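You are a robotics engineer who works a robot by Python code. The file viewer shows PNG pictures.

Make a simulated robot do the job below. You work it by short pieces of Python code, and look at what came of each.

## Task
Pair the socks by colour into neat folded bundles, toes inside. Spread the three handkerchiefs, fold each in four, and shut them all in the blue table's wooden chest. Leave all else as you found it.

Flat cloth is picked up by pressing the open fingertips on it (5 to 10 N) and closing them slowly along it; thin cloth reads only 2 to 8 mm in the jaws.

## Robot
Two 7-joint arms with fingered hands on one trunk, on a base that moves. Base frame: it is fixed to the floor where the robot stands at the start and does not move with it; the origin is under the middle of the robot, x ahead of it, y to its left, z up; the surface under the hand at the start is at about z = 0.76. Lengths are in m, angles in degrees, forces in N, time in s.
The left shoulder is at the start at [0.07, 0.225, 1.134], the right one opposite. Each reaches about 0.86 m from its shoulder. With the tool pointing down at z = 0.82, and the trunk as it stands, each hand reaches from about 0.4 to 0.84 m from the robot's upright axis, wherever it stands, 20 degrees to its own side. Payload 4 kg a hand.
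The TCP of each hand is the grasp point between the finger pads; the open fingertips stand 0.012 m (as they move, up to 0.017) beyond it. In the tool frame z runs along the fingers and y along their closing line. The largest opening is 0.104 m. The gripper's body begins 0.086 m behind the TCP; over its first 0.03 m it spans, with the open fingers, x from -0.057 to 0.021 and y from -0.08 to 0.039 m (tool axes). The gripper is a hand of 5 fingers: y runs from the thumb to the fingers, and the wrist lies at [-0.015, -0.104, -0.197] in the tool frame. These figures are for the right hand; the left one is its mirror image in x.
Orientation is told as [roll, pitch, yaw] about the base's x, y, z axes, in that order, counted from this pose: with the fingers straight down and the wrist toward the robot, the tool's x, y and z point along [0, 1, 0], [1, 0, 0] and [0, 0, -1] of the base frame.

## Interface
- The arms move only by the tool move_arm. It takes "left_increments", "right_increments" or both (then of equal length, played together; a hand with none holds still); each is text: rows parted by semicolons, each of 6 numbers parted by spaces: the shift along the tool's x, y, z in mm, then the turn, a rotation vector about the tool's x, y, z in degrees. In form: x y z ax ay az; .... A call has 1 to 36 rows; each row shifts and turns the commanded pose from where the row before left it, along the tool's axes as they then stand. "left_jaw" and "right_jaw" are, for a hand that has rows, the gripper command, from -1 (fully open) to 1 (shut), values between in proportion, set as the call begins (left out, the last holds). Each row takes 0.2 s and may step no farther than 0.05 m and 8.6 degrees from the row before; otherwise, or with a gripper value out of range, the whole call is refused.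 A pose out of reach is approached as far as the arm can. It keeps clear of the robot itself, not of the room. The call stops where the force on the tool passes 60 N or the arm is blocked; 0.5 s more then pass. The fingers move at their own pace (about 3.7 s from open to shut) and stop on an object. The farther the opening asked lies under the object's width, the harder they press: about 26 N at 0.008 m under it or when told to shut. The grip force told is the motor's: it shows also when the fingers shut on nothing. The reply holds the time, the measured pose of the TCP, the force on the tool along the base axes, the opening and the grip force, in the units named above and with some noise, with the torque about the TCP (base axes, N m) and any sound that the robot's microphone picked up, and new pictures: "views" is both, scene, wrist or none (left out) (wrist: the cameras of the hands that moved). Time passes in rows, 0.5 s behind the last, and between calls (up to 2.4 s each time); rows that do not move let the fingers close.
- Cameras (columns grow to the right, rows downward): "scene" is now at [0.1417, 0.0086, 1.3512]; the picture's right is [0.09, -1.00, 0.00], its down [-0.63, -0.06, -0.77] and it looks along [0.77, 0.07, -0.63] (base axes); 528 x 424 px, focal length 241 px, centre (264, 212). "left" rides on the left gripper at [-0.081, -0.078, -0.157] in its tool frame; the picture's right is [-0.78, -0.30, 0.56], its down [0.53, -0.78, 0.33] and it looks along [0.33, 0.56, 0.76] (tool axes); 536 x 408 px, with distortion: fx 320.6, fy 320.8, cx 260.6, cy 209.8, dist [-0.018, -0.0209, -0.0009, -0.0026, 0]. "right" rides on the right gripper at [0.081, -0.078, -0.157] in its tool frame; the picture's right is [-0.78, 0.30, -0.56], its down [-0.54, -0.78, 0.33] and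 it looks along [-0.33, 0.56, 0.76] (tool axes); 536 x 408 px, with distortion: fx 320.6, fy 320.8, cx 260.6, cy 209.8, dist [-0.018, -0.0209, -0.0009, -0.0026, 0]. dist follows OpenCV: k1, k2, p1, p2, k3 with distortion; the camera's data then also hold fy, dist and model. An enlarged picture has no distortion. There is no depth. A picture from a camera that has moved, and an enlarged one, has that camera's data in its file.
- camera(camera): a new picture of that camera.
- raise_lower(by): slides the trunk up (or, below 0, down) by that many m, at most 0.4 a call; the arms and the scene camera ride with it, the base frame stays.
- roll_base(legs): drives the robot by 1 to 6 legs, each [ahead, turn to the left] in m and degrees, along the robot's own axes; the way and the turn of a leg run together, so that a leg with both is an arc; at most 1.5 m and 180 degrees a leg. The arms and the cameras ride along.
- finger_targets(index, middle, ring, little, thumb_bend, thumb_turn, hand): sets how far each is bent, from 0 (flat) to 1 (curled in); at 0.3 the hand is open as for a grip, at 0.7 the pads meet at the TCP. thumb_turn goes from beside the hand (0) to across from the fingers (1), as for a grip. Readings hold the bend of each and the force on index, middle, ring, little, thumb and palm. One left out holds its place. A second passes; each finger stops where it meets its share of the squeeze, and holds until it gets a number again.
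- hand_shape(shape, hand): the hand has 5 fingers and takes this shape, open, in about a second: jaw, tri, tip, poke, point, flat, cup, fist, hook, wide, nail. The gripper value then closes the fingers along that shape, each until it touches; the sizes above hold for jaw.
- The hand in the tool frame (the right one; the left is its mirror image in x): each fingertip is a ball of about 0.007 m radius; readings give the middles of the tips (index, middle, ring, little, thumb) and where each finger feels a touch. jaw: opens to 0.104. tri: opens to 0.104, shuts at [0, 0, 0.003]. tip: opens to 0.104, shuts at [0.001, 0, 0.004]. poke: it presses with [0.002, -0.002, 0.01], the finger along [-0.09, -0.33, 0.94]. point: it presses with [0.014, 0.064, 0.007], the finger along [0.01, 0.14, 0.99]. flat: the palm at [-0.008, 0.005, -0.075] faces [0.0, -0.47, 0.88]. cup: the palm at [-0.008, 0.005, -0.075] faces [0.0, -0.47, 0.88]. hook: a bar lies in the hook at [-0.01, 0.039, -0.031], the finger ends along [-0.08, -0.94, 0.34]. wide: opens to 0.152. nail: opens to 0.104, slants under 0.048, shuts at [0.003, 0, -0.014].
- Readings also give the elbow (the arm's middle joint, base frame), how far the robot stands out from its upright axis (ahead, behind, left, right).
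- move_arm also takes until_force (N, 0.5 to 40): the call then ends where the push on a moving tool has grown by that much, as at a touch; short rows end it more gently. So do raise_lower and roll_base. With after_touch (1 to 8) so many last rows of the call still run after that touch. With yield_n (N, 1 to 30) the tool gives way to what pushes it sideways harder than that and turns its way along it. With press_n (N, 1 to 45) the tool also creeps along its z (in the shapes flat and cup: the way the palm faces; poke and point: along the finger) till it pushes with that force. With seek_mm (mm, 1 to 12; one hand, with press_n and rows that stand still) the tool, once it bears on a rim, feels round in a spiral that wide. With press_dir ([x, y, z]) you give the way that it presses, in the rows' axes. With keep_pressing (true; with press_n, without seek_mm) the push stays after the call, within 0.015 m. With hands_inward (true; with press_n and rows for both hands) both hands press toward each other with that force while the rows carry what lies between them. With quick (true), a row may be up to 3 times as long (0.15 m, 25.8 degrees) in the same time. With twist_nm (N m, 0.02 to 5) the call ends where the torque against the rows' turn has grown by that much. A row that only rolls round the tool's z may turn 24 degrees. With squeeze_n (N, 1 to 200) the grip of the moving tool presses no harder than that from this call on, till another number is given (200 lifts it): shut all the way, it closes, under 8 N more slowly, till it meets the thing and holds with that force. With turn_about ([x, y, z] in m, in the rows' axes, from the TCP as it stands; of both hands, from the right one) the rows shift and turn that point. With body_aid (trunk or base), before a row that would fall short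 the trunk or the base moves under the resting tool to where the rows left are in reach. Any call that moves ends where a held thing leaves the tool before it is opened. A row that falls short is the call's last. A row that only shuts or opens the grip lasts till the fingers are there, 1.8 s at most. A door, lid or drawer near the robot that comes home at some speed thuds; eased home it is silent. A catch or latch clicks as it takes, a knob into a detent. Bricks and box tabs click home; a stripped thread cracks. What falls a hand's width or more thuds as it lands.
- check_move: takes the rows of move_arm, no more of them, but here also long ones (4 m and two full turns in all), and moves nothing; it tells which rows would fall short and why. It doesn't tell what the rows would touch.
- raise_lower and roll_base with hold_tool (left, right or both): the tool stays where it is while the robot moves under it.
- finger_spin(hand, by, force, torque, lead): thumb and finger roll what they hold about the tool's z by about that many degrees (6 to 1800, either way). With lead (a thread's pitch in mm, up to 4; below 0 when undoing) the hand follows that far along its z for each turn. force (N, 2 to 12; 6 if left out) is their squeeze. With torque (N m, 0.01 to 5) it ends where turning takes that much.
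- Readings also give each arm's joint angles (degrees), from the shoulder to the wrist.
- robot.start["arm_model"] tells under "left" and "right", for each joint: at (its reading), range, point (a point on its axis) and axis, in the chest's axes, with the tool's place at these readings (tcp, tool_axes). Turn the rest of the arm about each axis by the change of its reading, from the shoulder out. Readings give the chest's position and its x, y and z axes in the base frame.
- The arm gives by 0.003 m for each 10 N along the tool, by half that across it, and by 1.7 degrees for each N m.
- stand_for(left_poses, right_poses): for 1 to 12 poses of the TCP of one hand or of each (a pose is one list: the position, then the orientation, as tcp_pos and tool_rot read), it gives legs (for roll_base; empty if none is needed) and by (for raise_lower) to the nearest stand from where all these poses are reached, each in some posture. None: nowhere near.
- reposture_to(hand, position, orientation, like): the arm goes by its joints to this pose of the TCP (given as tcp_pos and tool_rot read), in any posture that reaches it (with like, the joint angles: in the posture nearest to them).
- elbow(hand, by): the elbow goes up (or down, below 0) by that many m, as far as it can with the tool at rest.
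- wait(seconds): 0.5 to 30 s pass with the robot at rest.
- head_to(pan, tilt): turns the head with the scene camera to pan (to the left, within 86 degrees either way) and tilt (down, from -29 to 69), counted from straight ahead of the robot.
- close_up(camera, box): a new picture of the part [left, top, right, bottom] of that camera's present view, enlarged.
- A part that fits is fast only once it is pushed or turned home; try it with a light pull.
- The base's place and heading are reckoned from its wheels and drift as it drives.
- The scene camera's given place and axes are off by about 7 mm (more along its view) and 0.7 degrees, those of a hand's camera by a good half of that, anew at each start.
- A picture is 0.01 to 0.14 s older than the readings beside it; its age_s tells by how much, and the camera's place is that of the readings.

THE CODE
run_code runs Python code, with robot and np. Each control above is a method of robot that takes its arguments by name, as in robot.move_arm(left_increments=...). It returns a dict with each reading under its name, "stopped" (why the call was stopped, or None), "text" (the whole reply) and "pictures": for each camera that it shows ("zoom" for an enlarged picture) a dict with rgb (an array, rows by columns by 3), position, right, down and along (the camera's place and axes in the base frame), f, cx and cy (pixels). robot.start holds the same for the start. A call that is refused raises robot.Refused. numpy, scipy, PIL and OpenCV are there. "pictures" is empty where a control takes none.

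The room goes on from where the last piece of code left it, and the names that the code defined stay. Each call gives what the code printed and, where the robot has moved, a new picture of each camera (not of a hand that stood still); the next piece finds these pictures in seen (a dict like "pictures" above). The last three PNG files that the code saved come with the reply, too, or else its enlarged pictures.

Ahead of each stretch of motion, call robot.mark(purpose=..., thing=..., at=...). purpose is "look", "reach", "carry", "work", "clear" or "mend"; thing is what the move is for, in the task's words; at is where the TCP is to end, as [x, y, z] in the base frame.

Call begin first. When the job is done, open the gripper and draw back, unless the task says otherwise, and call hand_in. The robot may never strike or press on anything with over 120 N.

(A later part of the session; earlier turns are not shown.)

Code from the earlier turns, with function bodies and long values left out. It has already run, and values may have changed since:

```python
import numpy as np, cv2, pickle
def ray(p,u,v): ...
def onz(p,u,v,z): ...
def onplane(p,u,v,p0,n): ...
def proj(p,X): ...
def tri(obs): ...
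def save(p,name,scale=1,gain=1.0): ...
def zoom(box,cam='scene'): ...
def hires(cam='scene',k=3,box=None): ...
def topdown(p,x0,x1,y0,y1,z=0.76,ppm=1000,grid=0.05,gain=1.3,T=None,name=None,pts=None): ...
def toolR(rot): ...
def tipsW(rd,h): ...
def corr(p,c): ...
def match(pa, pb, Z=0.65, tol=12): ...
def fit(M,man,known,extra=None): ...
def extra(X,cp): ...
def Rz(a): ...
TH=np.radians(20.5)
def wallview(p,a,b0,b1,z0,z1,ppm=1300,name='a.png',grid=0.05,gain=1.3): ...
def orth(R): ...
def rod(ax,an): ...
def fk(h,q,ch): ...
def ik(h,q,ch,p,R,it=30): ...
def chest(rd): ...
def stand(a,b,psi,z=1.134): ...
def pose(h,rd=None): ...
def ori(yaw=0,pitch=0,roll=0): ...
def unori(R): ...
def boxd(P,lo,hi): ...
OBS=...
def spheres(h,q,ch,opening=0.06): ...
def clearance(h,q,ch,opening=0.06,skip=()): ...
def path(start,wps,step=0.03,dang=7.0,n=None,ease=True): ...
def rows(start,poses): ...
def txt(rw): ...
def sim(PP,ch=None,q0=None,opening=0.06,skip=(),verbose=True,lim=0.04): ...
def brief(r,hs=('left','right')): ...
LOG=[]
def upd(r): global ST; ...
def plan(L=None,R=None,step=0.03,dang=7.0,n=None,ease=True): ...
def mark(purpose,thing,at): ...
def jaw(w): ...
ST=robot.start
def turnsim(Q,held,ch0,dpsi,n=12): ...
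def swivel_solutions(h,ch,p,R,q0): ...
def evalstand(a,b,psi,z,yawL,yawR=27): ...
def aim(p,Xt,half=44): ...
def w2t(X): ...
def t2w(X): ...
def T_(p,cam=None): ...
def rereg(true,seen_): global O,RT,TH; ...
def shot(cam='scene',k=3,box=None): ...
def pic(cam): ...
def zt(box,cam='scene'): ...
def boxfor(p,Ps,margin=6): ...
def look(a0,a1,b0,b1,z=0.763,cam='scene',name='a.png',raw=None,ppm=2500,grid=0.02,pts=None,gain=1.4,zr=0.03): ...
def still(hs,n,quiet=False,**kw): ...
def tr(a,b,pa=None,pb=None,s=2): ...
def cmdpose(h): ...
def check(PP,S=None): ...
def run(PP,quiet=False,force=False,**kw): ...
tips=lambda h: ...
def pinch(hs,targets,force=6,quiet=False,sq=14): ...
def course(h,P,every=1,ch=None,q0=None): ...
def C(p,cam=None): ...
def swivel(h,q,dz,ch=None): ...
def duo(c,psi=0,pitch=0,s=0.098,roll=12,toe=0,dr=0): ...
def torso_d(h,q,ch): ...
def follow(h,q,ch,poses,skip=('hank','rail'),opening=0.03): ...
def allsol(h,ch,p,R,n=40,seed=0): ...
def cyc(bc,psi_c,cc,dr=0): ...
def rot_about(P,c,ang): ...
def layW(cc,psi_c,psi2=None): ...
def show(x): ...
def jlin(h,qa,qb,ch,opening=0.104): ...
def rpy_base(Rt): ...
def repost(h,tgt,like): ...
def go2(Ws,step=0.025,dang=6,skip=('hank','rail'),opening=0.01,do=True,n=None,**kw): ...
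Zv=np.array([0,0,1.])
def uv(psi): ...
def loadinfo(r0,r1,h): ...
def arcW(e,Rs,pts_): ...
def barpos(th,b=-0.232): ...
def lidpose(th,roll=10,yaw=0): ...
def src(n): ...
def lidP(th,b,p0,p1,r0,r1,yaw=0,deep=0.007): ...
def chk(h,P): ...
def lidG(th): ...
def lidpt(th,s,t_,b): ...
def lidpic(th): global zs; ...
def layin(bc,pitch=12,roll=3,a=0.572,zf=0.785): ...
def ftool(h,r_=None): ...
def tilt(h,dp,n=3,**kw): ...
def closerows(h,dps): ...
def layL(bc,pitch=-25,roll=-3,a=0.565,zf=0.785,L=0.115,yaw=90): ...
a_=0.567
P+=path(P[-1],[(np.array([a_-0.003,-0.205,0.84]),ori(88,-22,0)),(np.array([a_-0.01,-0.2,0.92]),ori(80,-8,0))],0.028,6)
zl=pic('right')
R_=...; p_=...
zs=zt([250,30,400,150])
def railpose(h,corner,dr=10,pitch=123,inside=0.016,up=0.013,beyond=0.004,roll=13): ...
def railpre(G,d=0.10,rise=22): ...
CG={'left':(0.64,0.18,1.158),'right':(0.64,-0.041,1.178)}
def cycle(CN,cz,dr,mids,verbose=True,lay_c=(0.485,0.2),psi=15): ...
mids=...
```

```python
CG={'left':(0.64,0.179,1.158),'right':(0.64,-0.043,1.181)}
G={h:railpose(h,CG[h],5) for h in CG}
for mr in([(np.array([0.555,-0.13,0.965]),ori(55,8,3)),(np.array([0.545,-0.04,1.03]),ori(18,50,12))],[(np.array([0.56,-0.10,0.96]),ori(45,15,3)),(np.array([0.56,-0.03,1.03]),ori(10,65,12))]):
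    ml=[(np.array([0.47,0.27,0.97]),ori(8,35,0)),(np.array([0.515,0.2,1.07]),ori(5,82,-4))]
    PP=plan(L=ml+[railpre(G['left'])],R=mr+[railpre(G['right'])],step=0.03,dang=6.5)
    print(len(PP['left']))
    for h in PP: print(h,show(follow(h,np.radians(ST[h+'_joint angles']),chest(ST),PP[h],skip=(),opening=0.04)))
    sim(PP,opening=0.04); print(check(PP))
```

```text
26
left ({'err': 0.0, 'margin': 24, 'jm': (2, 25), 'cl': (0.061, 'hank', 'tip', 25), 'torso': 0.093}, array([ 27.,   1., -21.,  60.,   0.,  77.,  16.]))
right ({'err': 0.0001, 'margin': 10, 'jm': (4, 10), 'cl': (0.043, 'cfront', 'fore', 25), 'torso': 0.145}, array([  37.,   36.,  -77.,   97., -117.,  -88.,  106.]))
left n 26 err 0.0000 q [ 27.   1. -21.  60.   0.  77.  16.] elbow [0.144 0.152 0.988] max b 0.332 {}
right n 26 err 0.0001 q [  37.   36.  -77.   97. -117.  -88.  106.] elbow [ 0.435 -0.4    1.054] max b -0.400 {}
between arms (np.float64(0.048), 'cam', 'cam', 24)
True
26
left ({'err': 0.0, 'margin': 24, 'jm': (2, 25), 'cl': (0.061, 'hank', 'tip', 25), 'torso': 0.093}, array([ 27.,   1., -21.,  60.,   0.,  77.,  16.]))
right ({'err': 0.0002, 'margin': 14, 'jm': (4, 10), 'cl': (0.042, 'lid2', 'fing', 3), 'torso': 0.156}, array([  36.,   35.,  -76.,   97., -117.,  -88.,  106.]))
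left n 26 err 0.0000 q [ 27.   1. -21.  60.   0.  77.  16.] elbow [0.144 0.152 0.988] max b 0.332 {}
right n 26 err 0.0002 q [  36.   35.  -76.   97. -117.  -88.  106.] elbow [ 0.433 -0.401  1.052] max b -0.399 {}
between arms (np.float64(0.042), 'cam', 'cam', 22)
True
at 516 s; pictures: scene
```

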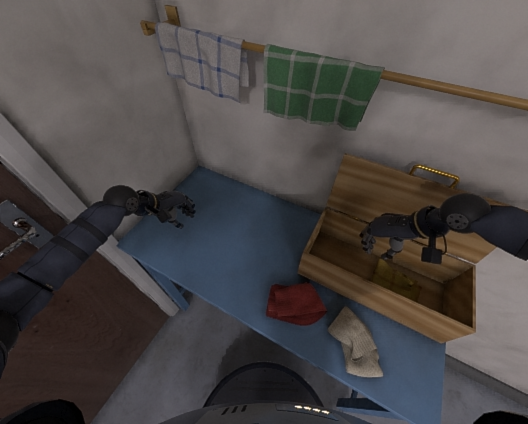

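```python
zs0=zs
mr=[(np.array([0.552,-0.12,0.965]),ori(52,10,3)),(np.array([0.55,-0.035,1.035]),ori(15,55,12))]
PP=plan(L=ml+[railpre(G['left'])],R=mr+[railpre(G['right'])],step=0.03,dang=6.5)
sim(PP,opening=0.04)
mark('reach','green handkerchief',(G['left'][0]+G['right'][0])/2)
r=run(PP,left_jaw=jaw(0.036),right_jaw=jaw(0.036),squeeze_n=10)
def wristzoom(h,X,name,half=60,gain=1.8):
    p=pic(h); u,v=proj(p,np.array(X,float)); u=np.clip(u,half,536-half); v=np.clip(v,half*0.76,408-half*0.76)
    z=zt([int(u-half),int(v-half*0.76),int(u+half),int(v+half*0.76)],h); save(z,name,2,gain); return z
zL=wristzoom('left',np.array(CG['left'])+[0,0,0.03],'a.png',110); zR=wristzoom('right',np.array(CG['right'])+[0,0,0.03],'b.png',110)
```

```text
left n 26 err 0.0000 q [ 27.   1. -21.  60.   0.  77.  16.] elbow [0.144 0.152 0.988] max b 0.332 {}
right n 26 err 0.0001 q [  37.   36.  -77.   97. -117.  -88.  106.] elbow [ 0.436 -0.4    1.056] max b -0.400 {}
between arms (np.float64(0.047), 'cam', 'cam', 23)
t 521.2 stopped None {}
  left [0.5517 0.1625 1.133 ] [-179.7   57.   171.7] F [-2.5, 0.0, -1.2] w 0.0357 g 0.1 [0.1, 0.0, 0.0, 0.0, 0.1, 0.0] elb [0.144 0.155 0.989] q [26.8, 1.5, -22.2, 59.9, 1.5, 77.0, 15.2]
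  right [ 0.5531 -0.027   1.1561] [ 179.6   57.1 -162. ] F [-0.5, 0.0, -1.7] w 0.035 g 0.0 [0.0, 0.0, 0.1, 0.0, 0.0, 0.0] elb [ 0.438 -0.399  1.058] q [38.0, 35.7, -78.0, 97.0, -116.0, -88.9, 105.7]
at 521 s; pictures: scene, right, left, a.png, b.png
```

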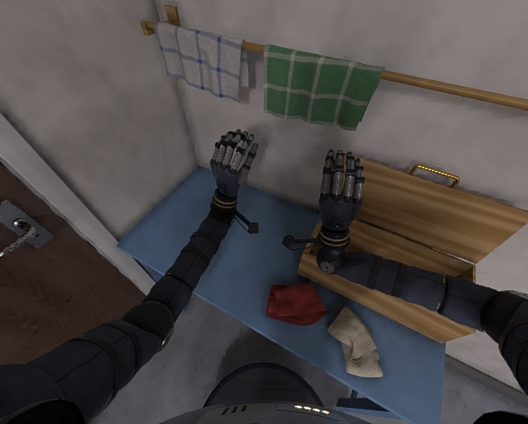

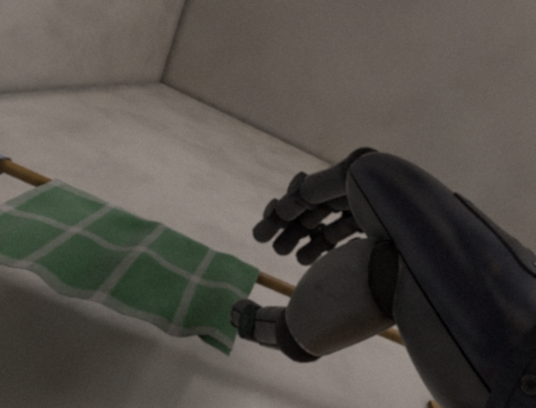

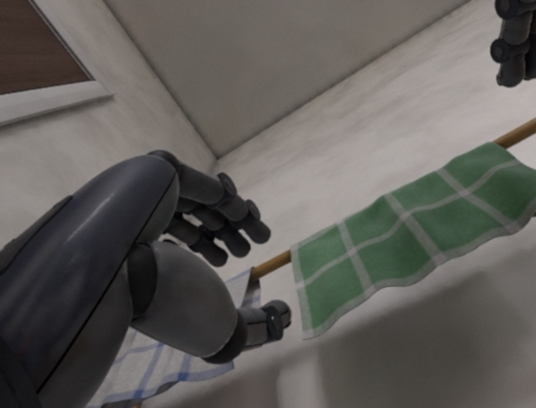

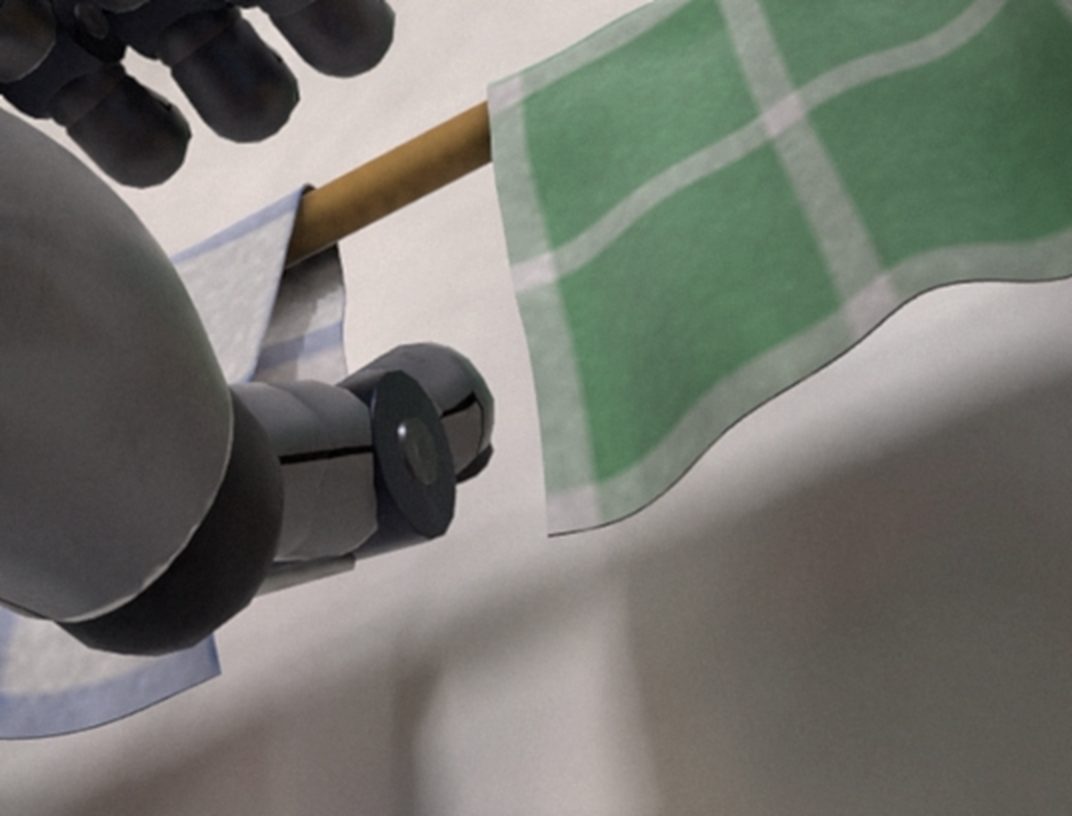

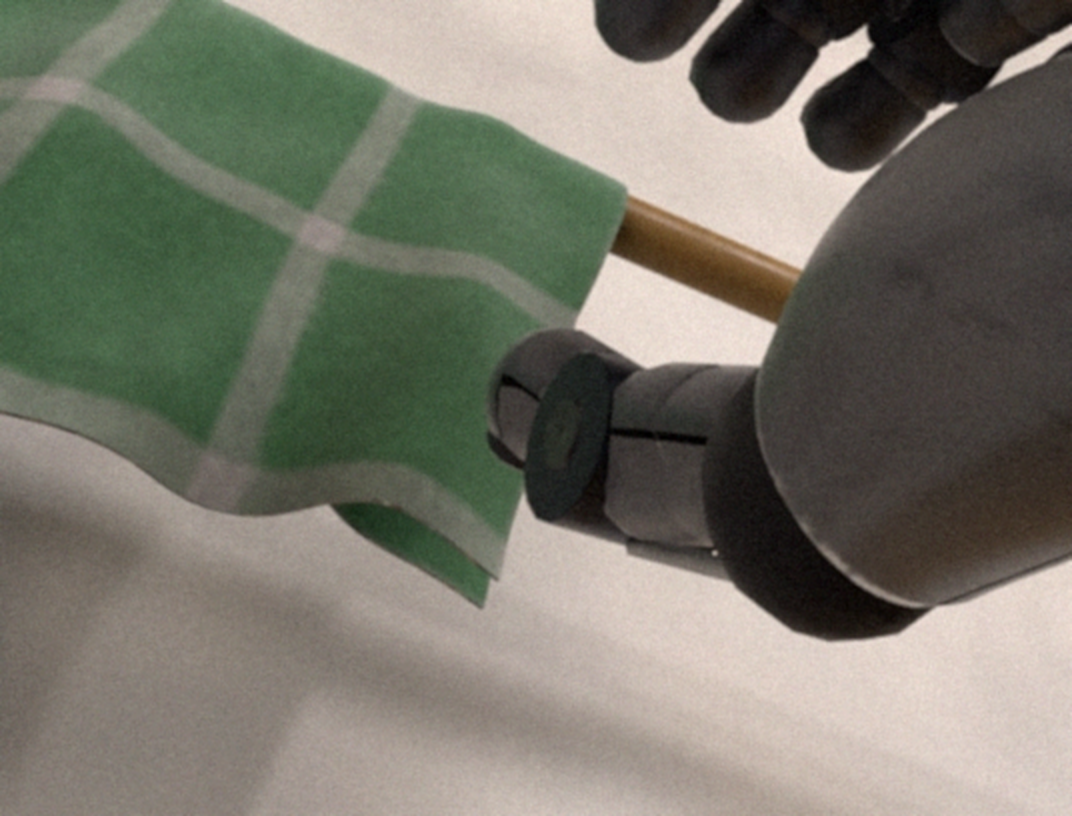

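```python
cl=tr((96,586),(549,536),pa=zs0,pb=zL); cl1=tr((252,614),(868,303),pa=zs0,pb=zL); cl2=tr((110,392),(535,272),pa=zs0,pb=zL)
cr=tr((746,708),(497,579),pa=zs0,pb=zR); crb=tr((781,650),(483,607),pa=zs0,pb=zR); cr1=tr((602,657),(220,484),pa=zs0,pb=zR); cr2=tr((680,707),(392,503),pa=zs0,pb=zR)
```

```text
[0.6398 0.1797 1.1581] [0.0004 0.0004]
[0.6334 0.1174 1.1687] [0.0003 0.0003]
[0.6419 0.1753 1.2238] [0.0004 0.0004]
[ 0.6461 -0.0428  1.1767] [0.0006 0.0006]
[ 0.6644 -0.0456  1.187 ] [0.0008 0.0008]
[0.6505 0.0042 1.1774] [0.0006 0.0006]
[ 0.6388 -0.0233  1.1758] [0.0009 0.0009]
at 521 s; pictures: none, as the robot has not moved
```

```python
G={'left':(np.array([0.642,0.164,1.173]),ori(0,123,-8)),'right':(np.array([0.643,-0.027,1.19]),ori(0,123,18))}
W={h:[railpre(G[h],0.045,26),G[h]] for h in G}
PP=plan(L=W['left'],R=W['right'],step=0.016)
sim(PP,opening=0.04,skip=('hank',))
r=run(PP,left_jaw=jaw(0.04),right_jaw=jaw(0.04))
zL=wristzoom('left',G['left'][0],'a.png',90); zR=wristzoom('right',G['right'][0],'b.png',90)
```

```text
left n 8 err 0.0001 q [ 47.  -7. -22.  30.   2.  84.  15.] elbow [0.244 0.152 1.068] max b 0.155 {}
right n 8 err 0.0001 q [  46.   36.  -74.   87. -110.  -85.  117.] elbow [ 0.464 -0.39   1.086] max b -0.390 {}
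between arms (np.float64(0.048), 'cam', 'cam', 0)
t 523.2 stopped None {}
  left [0.6421 0.1642 1.1729] [-179.6   57.1  171.7] F [-2.9, -1.7, -1.0] w 0.0399 g 0.1 [0.0, 0.1, 0.0, 0.1, 0.0, 0.0] elb [0.243 0.169 1.074] q [49.5, -3.3, -37.9, 30.3, 18.5, 85.2, 10.5]
  right [ 0.6429 -0.0266  1.1906] [-179.7   57.3 -162.1] F [-1.1, -0.7, -1.2] w 0.0388 g 0.0 [0.0, 0.0, 0.0, 0.0, 0.0, 0.0] elb [ 0.466 -0.39   1.089] q [46.4, 36.6, -75.4, 87.6, -109.3, -85.4, 117.1]
at 523 s; pictures: scene, right, left, a.png, b.png
```

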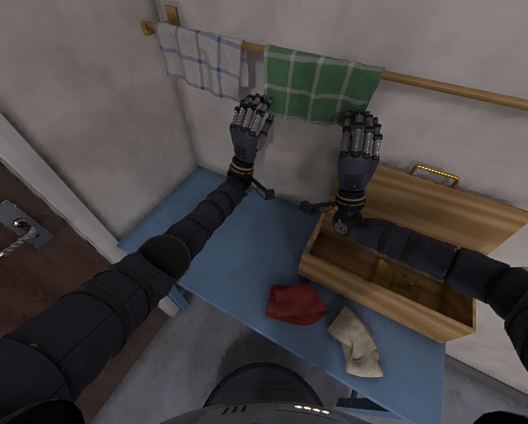

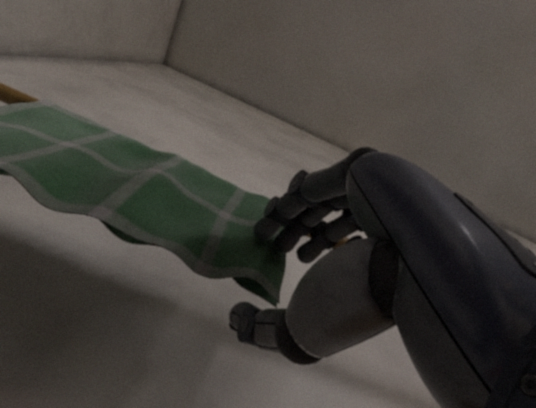

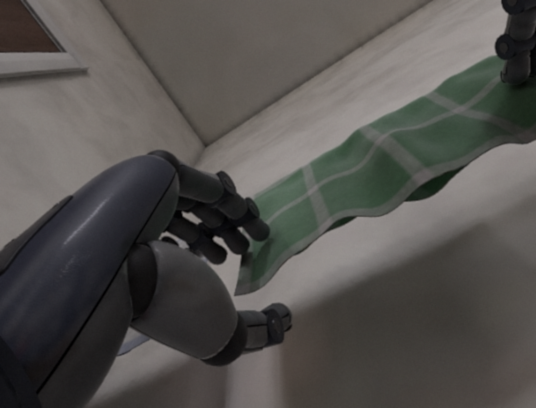

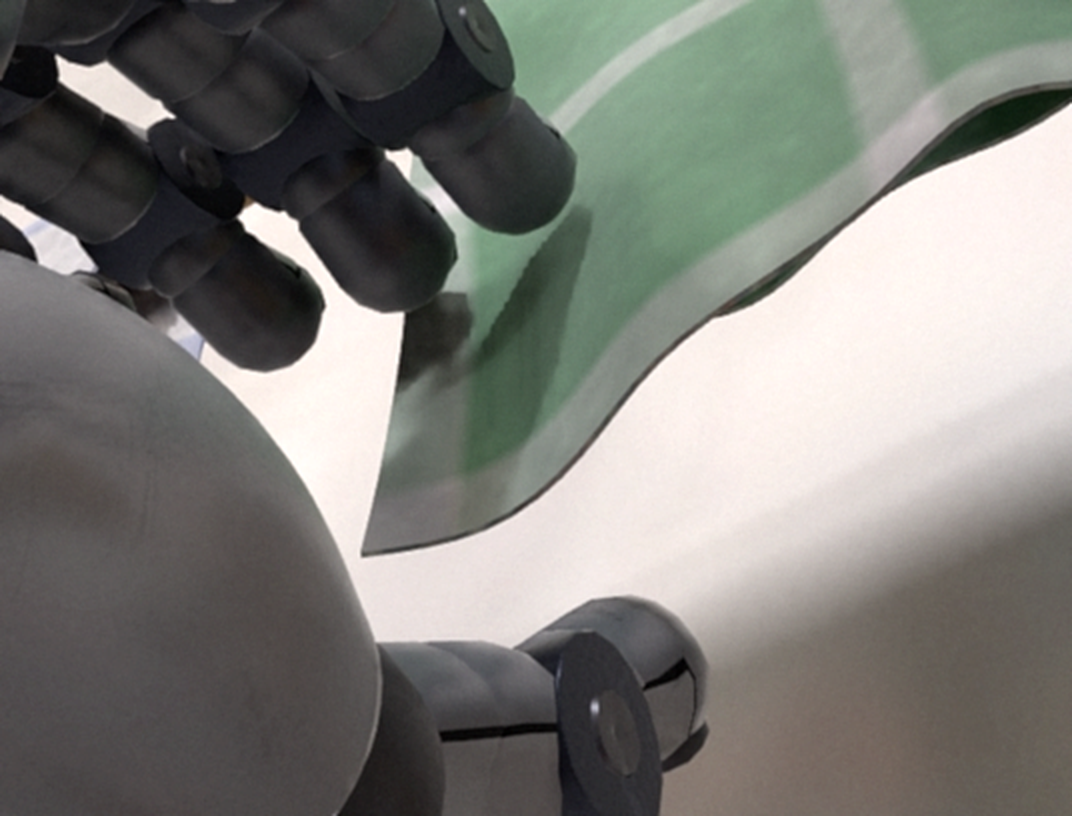

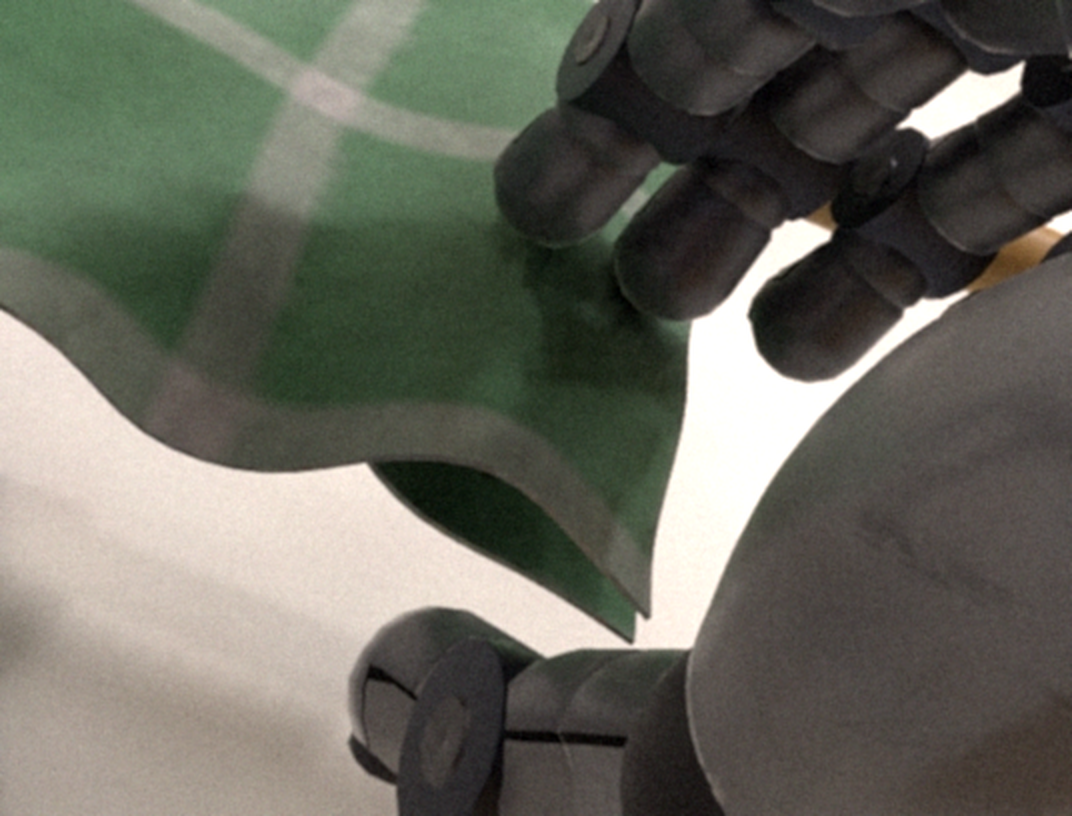

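```python
r=still(['left','right'],1,left_jaw=1,right_jaw=1,squeeze_n=10)
zL=wristzoom('left',G['left'][0],'a.png',90); zR=wristzoom('right',G['right'][0],'b.png',90)
zs=zt([235,30,400,160]); save(zs,'c.png',2,1.6)
```

```text
t 525.6 stopped None {'left_mean force': [-3.3, -1.54, -0.87], 'right_mean force': [-0.97, -0.78, -1.5]}
  left [0.6422 0.1641 1.1727] [-179.6   57.1  171.7] F [-2.4, -2.3, -0.9] w 0.0 g 9.8 [0.0, 0.0, 0.1, 0.0, 0.1, 0.0] elb [0.242 0.17  1.074] q [49.4, -3.2, -37.9, 30.4, 18.5, 85.1, 10.5]
  right [ 0.6427 -0.0265  1.1904] [-179.8   57.3 -162. ] F [-1.0, -0.7, -1.6] w 0.0 g 9.8 [0.0, 0.0, 0.1, 0.0, 0.1, 0.1] elb [ 0.466 -0.39   1.089] q [46.4, 36.6, -75.4, 87.6, -109.3, -85.4, 117.1]
at 526 s; pictures: scene, right, left, a.png, b.png, c.png
```

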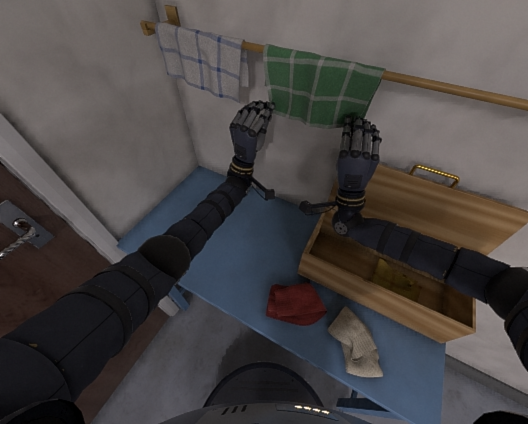

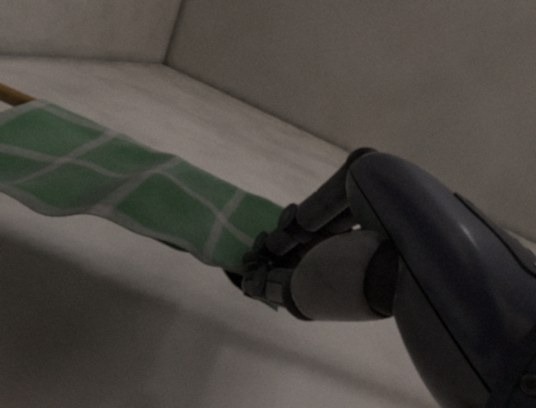

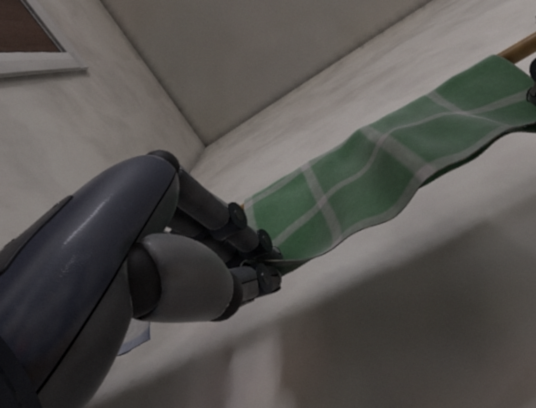

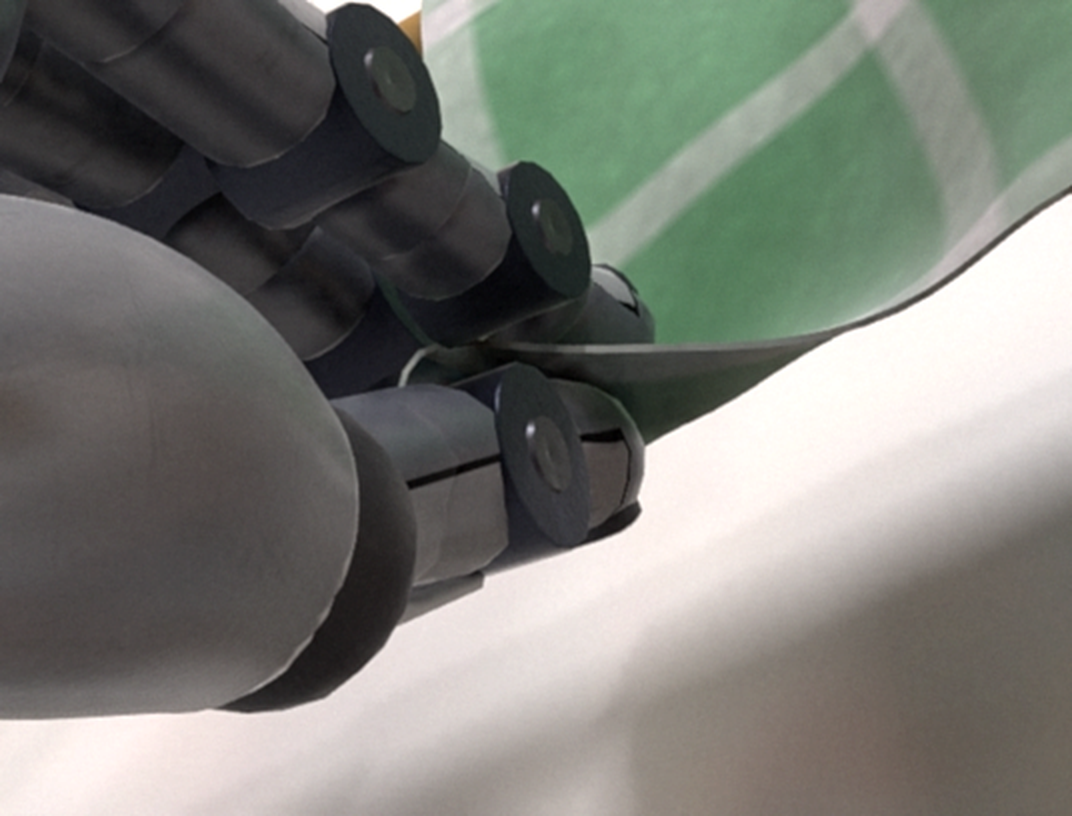

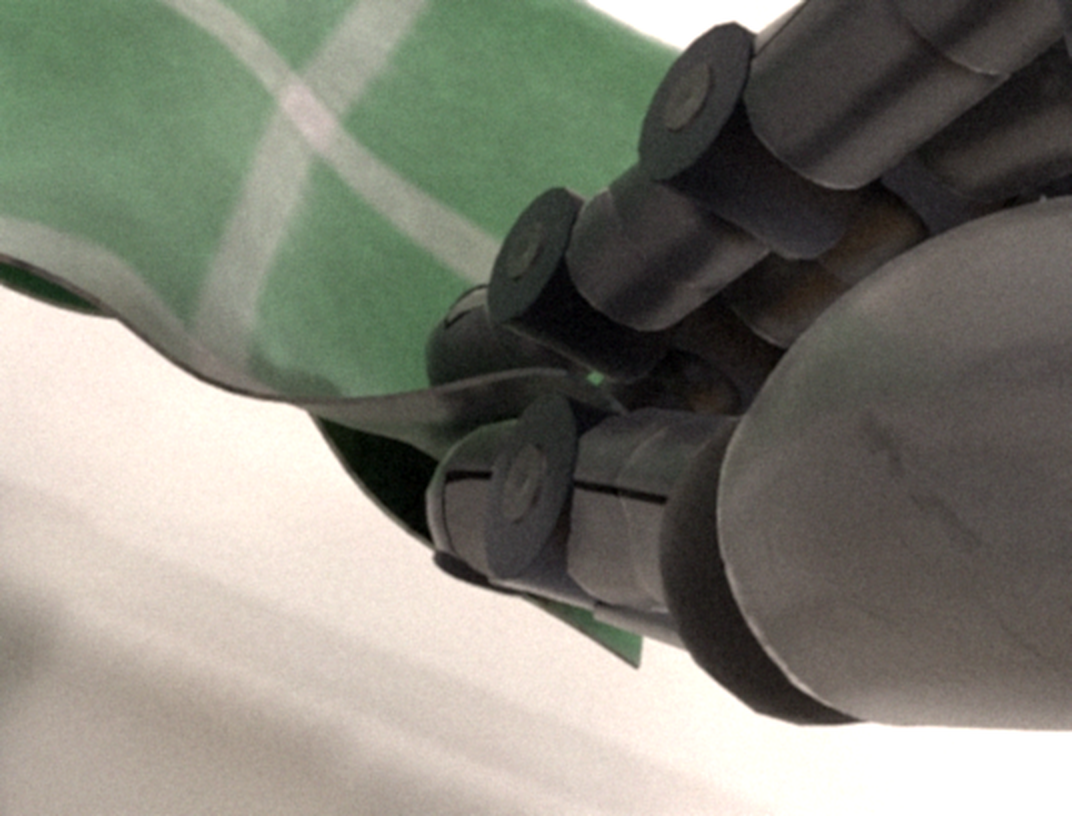

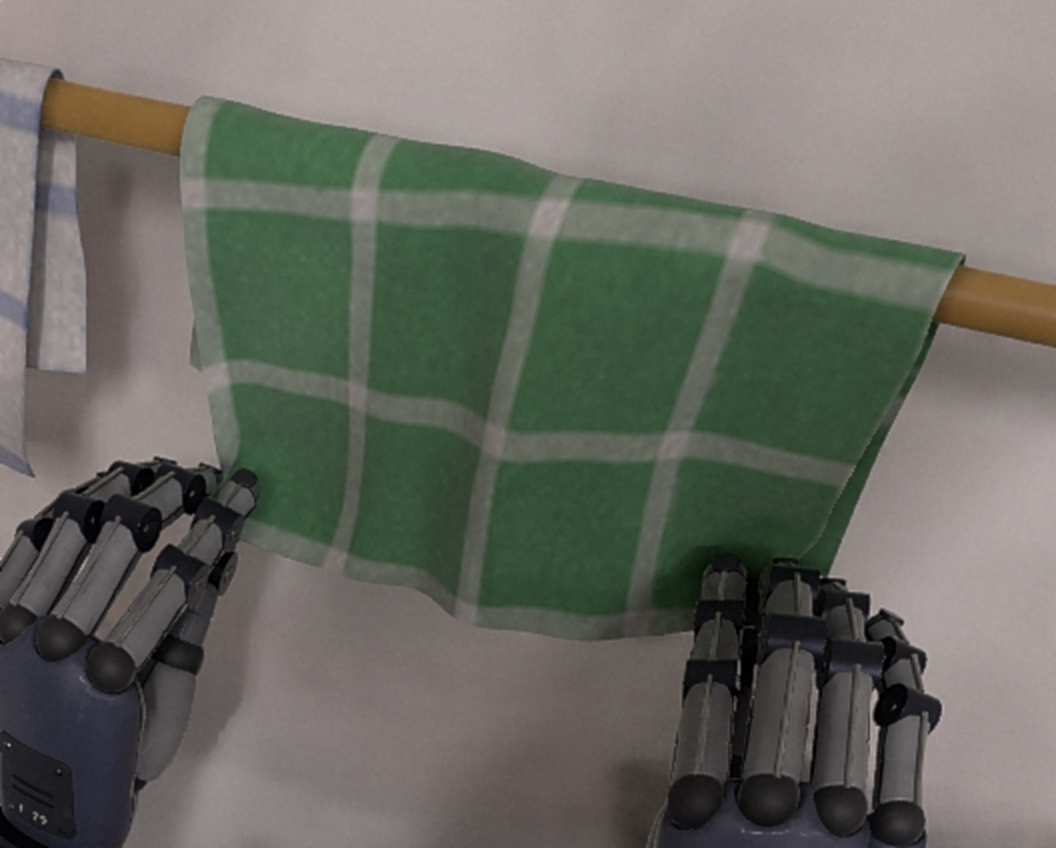

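```python
OBS['hank']=([0.62,0.24,1.16],[0.68,0.46,1.3])
mark('carry','green handkerchief',[0.39,0.2,0.785])
W={'left':[(np.array([0.53,0.170,1.165]),ori(0,116,-11))],'right':[(np.array([0.535,-0.029,1.17]),ori(0,116,14))]}
PP=plan(L=W['left'],R=W['right'],step=0.015)
sim(PP,opening=0.01)
r=run(PP)
zs=look(0.48,0.68,-0.08,0.22,z=0.92,name=None,raw='c.png',zr=0.36)
```

```text
left n 9 err 0.0002 q [ 26.  18. -37.  79.  21.  62.   8.] elbow [0.094 0.229 0.998] max b 0.229 {'hank': (0.024, 'tip', 0)}
right n 9 err 0.0001 q [  36.   35.  -78.  105. -110.  -88.   96.] elbow [ 0.431 -0.396  1.049] max b -0.392 {}
between arms (np.float64(0.049), 'cam', 'cam', 0)
t 528.2 stopped None {}
  left [0.5298 0.1703 1.1646] [179.6  64.  169.4] F [0.1, -1.0, 1.1] w 0.0 g 10.0 [0.1, 0.0, 0.0, 0.0, 0.0, 0.0] elb [0.094 0.227 0.996] q [25.9, 17.5, -36.3, 79.1, 20.0, 61.9, 8.4]
  right [ 0.5349 -0.0289  1.1694] [ 179.6   63.9 -165.7] F [0.4, 1.3, -0.6] w 0.0 g 9.6 [0.1, 0.1, 0.0, 0.1, 0.0, 0.0] elb [ 0.429 -0.397  1.047] q [35.3, 34.4, -76.7, 105.3, -110.9, -87.8, 96.5]
at 529 s; pictures: scene, right, left, c.png
```

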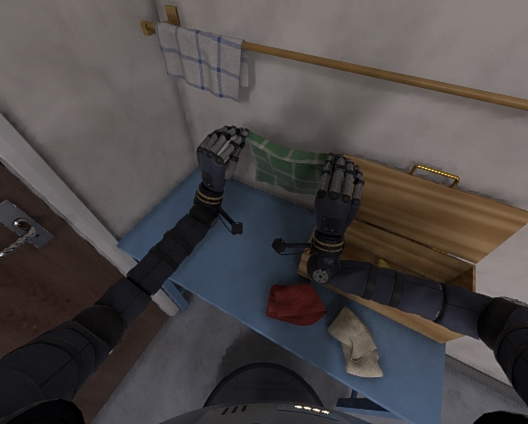

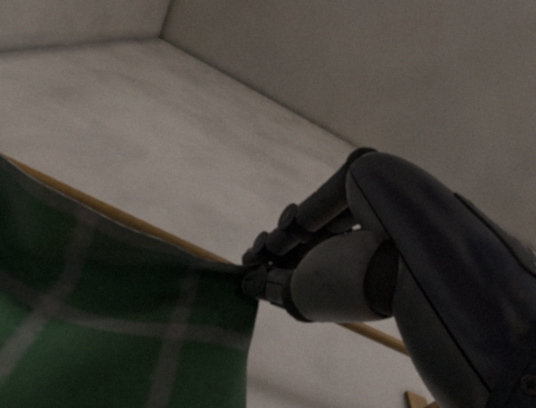

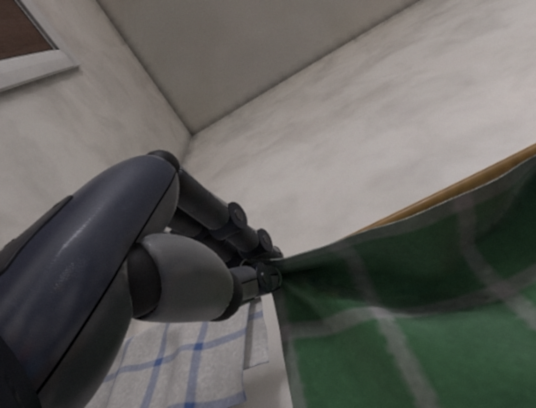

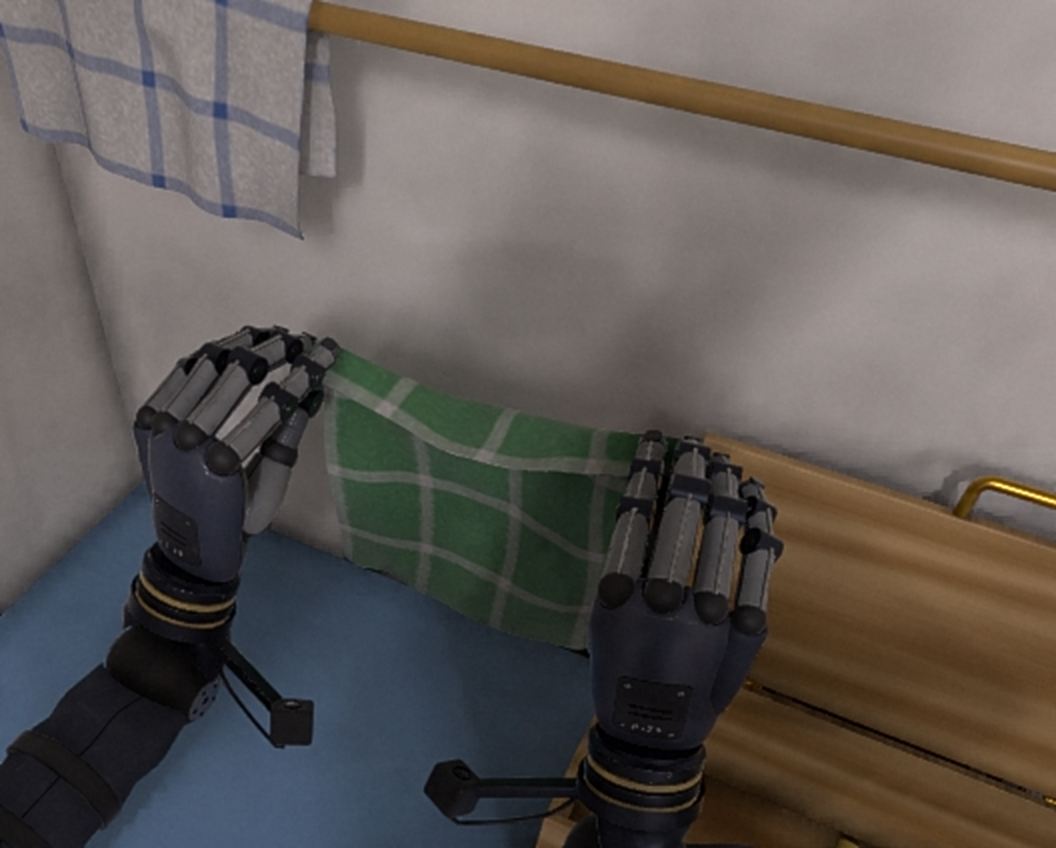

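```python
cG=np.array([0.485,0.21,0]); psi=12; u_=uv(psi)
Ws=[duo([0.54,0.10,1.15],4,88,0.102),duo([0.575,0.185,1.10],9,57,0.103),duo(cG+0.15*u_+1.02*Zv,psi,40,0.103)]
PP,Q=go2(Ws,step=0.022,dang=5,do=False,skip=())
for h in PP: print(h,show(follow(h,np.radians(ST[h+'_joint angles']),chest(ST),PP[h],skip=())))
r=run(PP)
zs=look(0.56,0.70,0.08,0.38,z=0.76,name=None,raw='c.png',zr=0.28)
zL=pic('left'); save(zL,'a.png',2,1.5)
```

```text
left n 19 err 0.0000 q [ 42.  35. -41.  79.  50. -18.   9.] elbow [0.092 0.326 1.078] max b 0.326 {}
right n 19 err 0.0000 q [ 41.  10. -55.  89. -30. -67.  78.] elbow [ 0.42  -0.257  1.036] max b -0.257 {}
between arms (np.float64(0.052), 'cam', 'cam', 0)
left ({'err': 0.0, 'margin': 39, 'jm': (4, 9), 'cl': (0.048, 'hank', 'fing', 15), 'torso': 0.131}, array([ 42.,  35., -41.,  79.,  50., -18.,   9.]))
right ({'err': 0.0, 'margin': 26, 'jm': (4, 7), 'cl': (0.051, 'wall', 'tip', 18), 'torso': 0.129}, array([ 41.,  10., -55.,  89., -30., -67.,  78.]))
t 536.6 stopped None {}
  left [0.6107 0.3419 1.02  ] [ 11.9  40.2 -12. ] F [-0.7, -1.3, 0.5] w 0.0 g 10.0 [0.0, 0.1, 0.1, 0.0, 0.0, 0.0] elb [0.093 0.324 1.074] q [41.4, 34.0, -39.5, 78.7, 50.8, -18.9, 7.0]
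  right [0.653  0.1411 1.0213] [11.8 40.1 12.3] F [0.1, -1.9, 0.4] w 0.0 g 9.5 [0.1, 0.1, 0.1, 0.0, 0.1, 0.1] elb [ 0.423 -0.257  1.037] q [41.7, 10.5, -56.1, 89.1, -29.6, -67.1, 78.3]
at 538 s; pictures: scene, right, left, c.png, a.png
```

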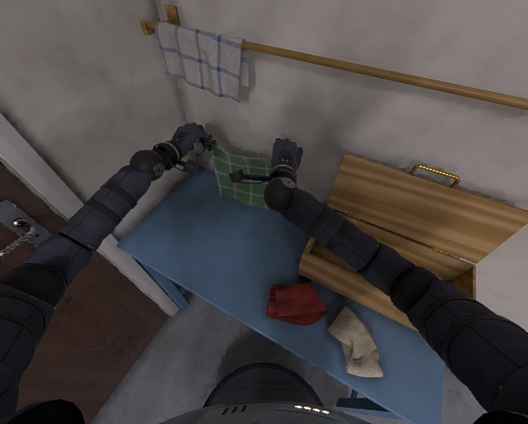

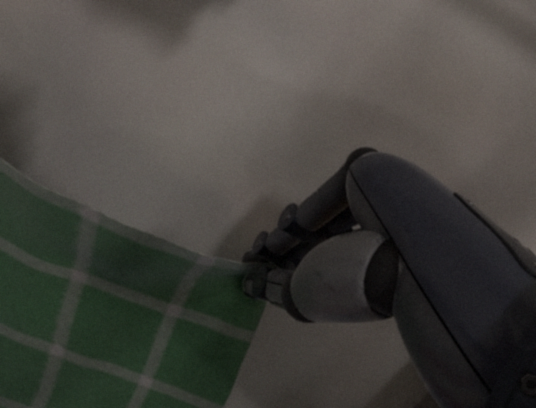

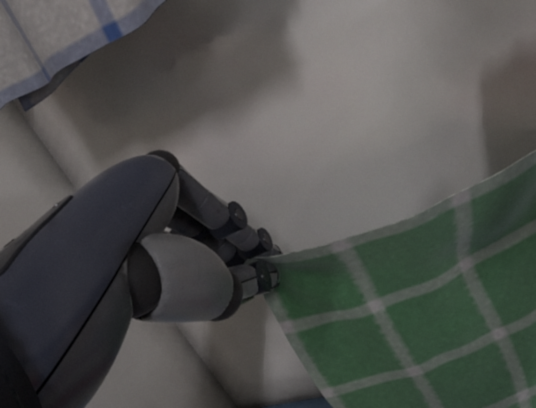

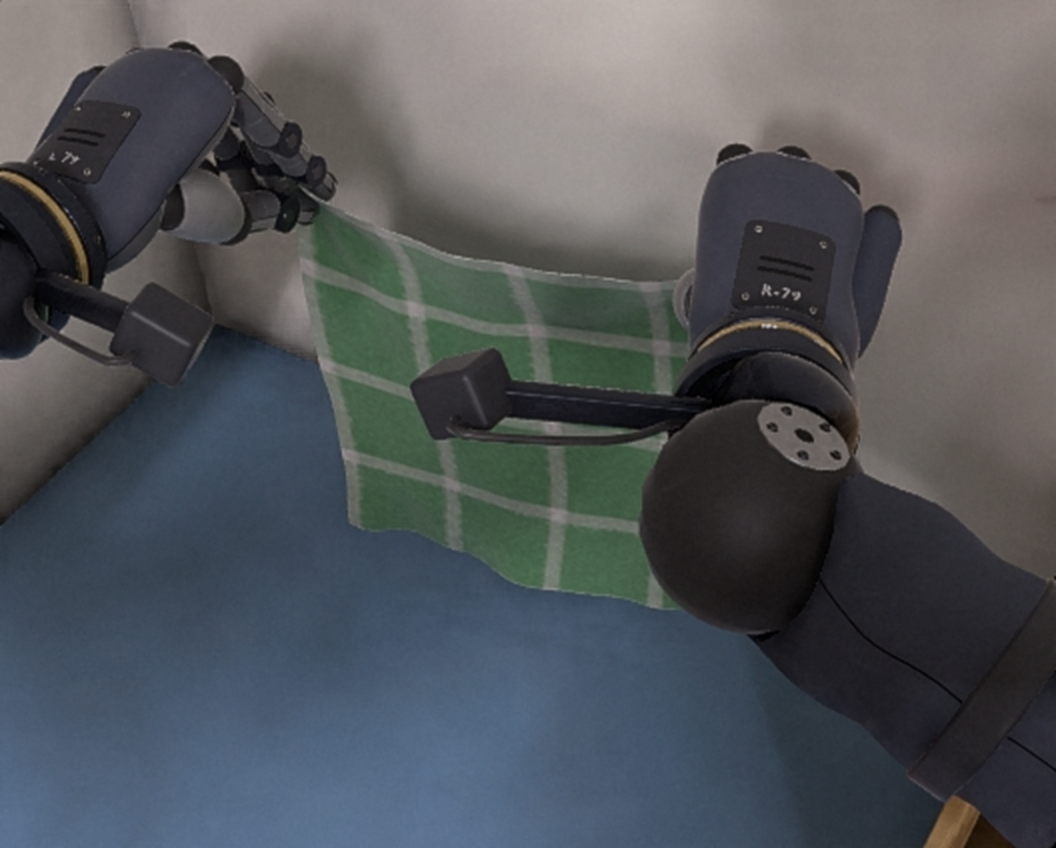

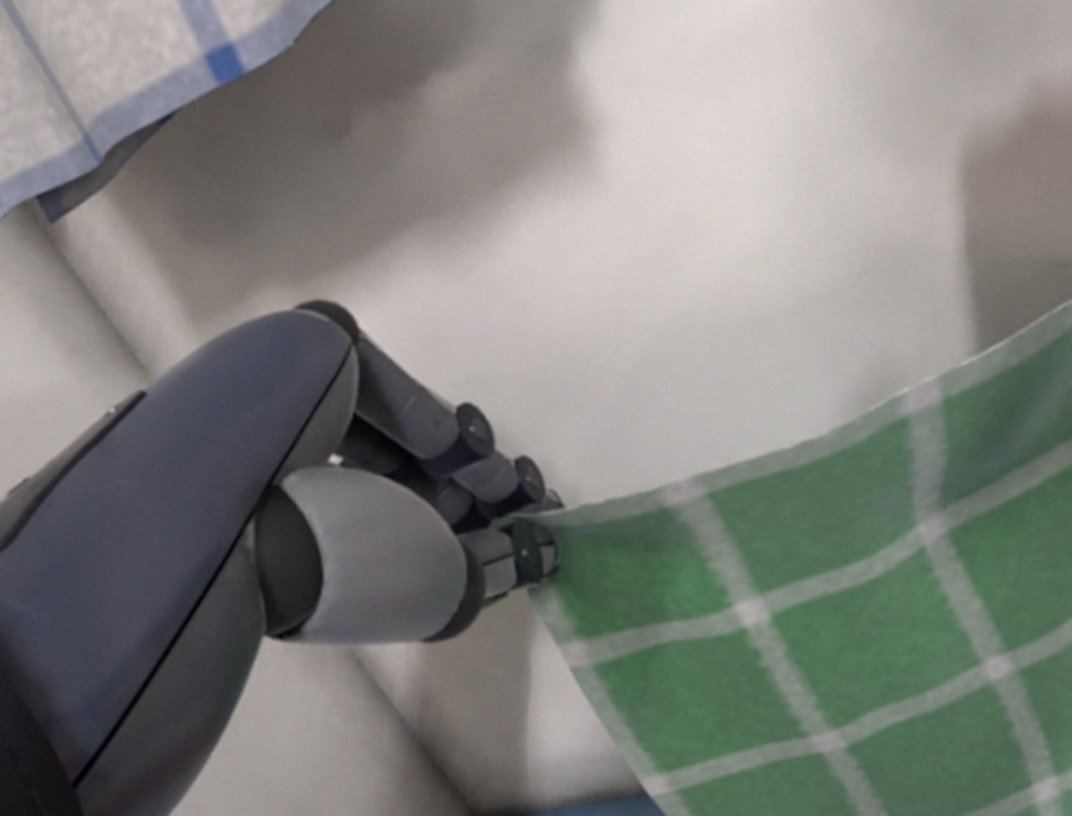

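```python
mark('work','green handkerchief',cG-0.11*u_+0.786*Zv)
Ws=[duo(cG+0.132*u_+0.998*Zv,psi,39,0.1035),duo(cG+0.085*u_+0.970*Zv,psi,38,0.104),duo(cG-0.015*u_+0.88*Zv,psi,35,0.1045),duo(cG-0.108*u_+0.786*Zv,psi,32,0.105)]
r=go2(Ws,step=0.02,dang=5,skip=())
zs=look(0.33,0.66,0.04,0.39,z=0.763,name='a.png',raw='c.png',ppm=2500)
```

```text
left n 19 err 0.0001 q [ -5.  47. -32.  92.  40.   5.  10.] elbow [-0.112  0.284  1.039] max b 0.323 {'table': (0.024, 'thumb', 18)}
right n 19 err 0.0001 q [ 12.   7. -75.  86. -58. -76. 104.] elbow [ 0.277 -0.31   0.953] max b -0.259 {'table': (0.024, 'thumb', 18)}
between arms (np.float64(0.056), 'cam', 'cam', 0)
t 542.5 stopped None {}
  left [0.3572 0.2903 0.7867] [ 11.9  31.8 -12.1] F [-0.4, -2.2, -0.1] w 0.0 g 10.3 [0.0, 0.0, 0.1, 0.1, 0.1, 0.0] elb [-0.111  0.285  1.041] q [-4.8, 46.8, -32.0, 92.0, 39.3, 5.3, 11.0]
  right [0.4016 0.0848 0.7856] [12.2 32.2 11.6] F [1.4, -1.5, 0.2] w 0.0 g 10.2 [0.0, 0.1, 0.0, 0.1, 0.1, 0.1] elb [ 0.277 -0.309  0.953] q [11.6, 7.3, -75.1, 86.0, -58.0, -76.1, 104.0]
at 542 s; pictures: scene, right, left, a.png, c.png
```

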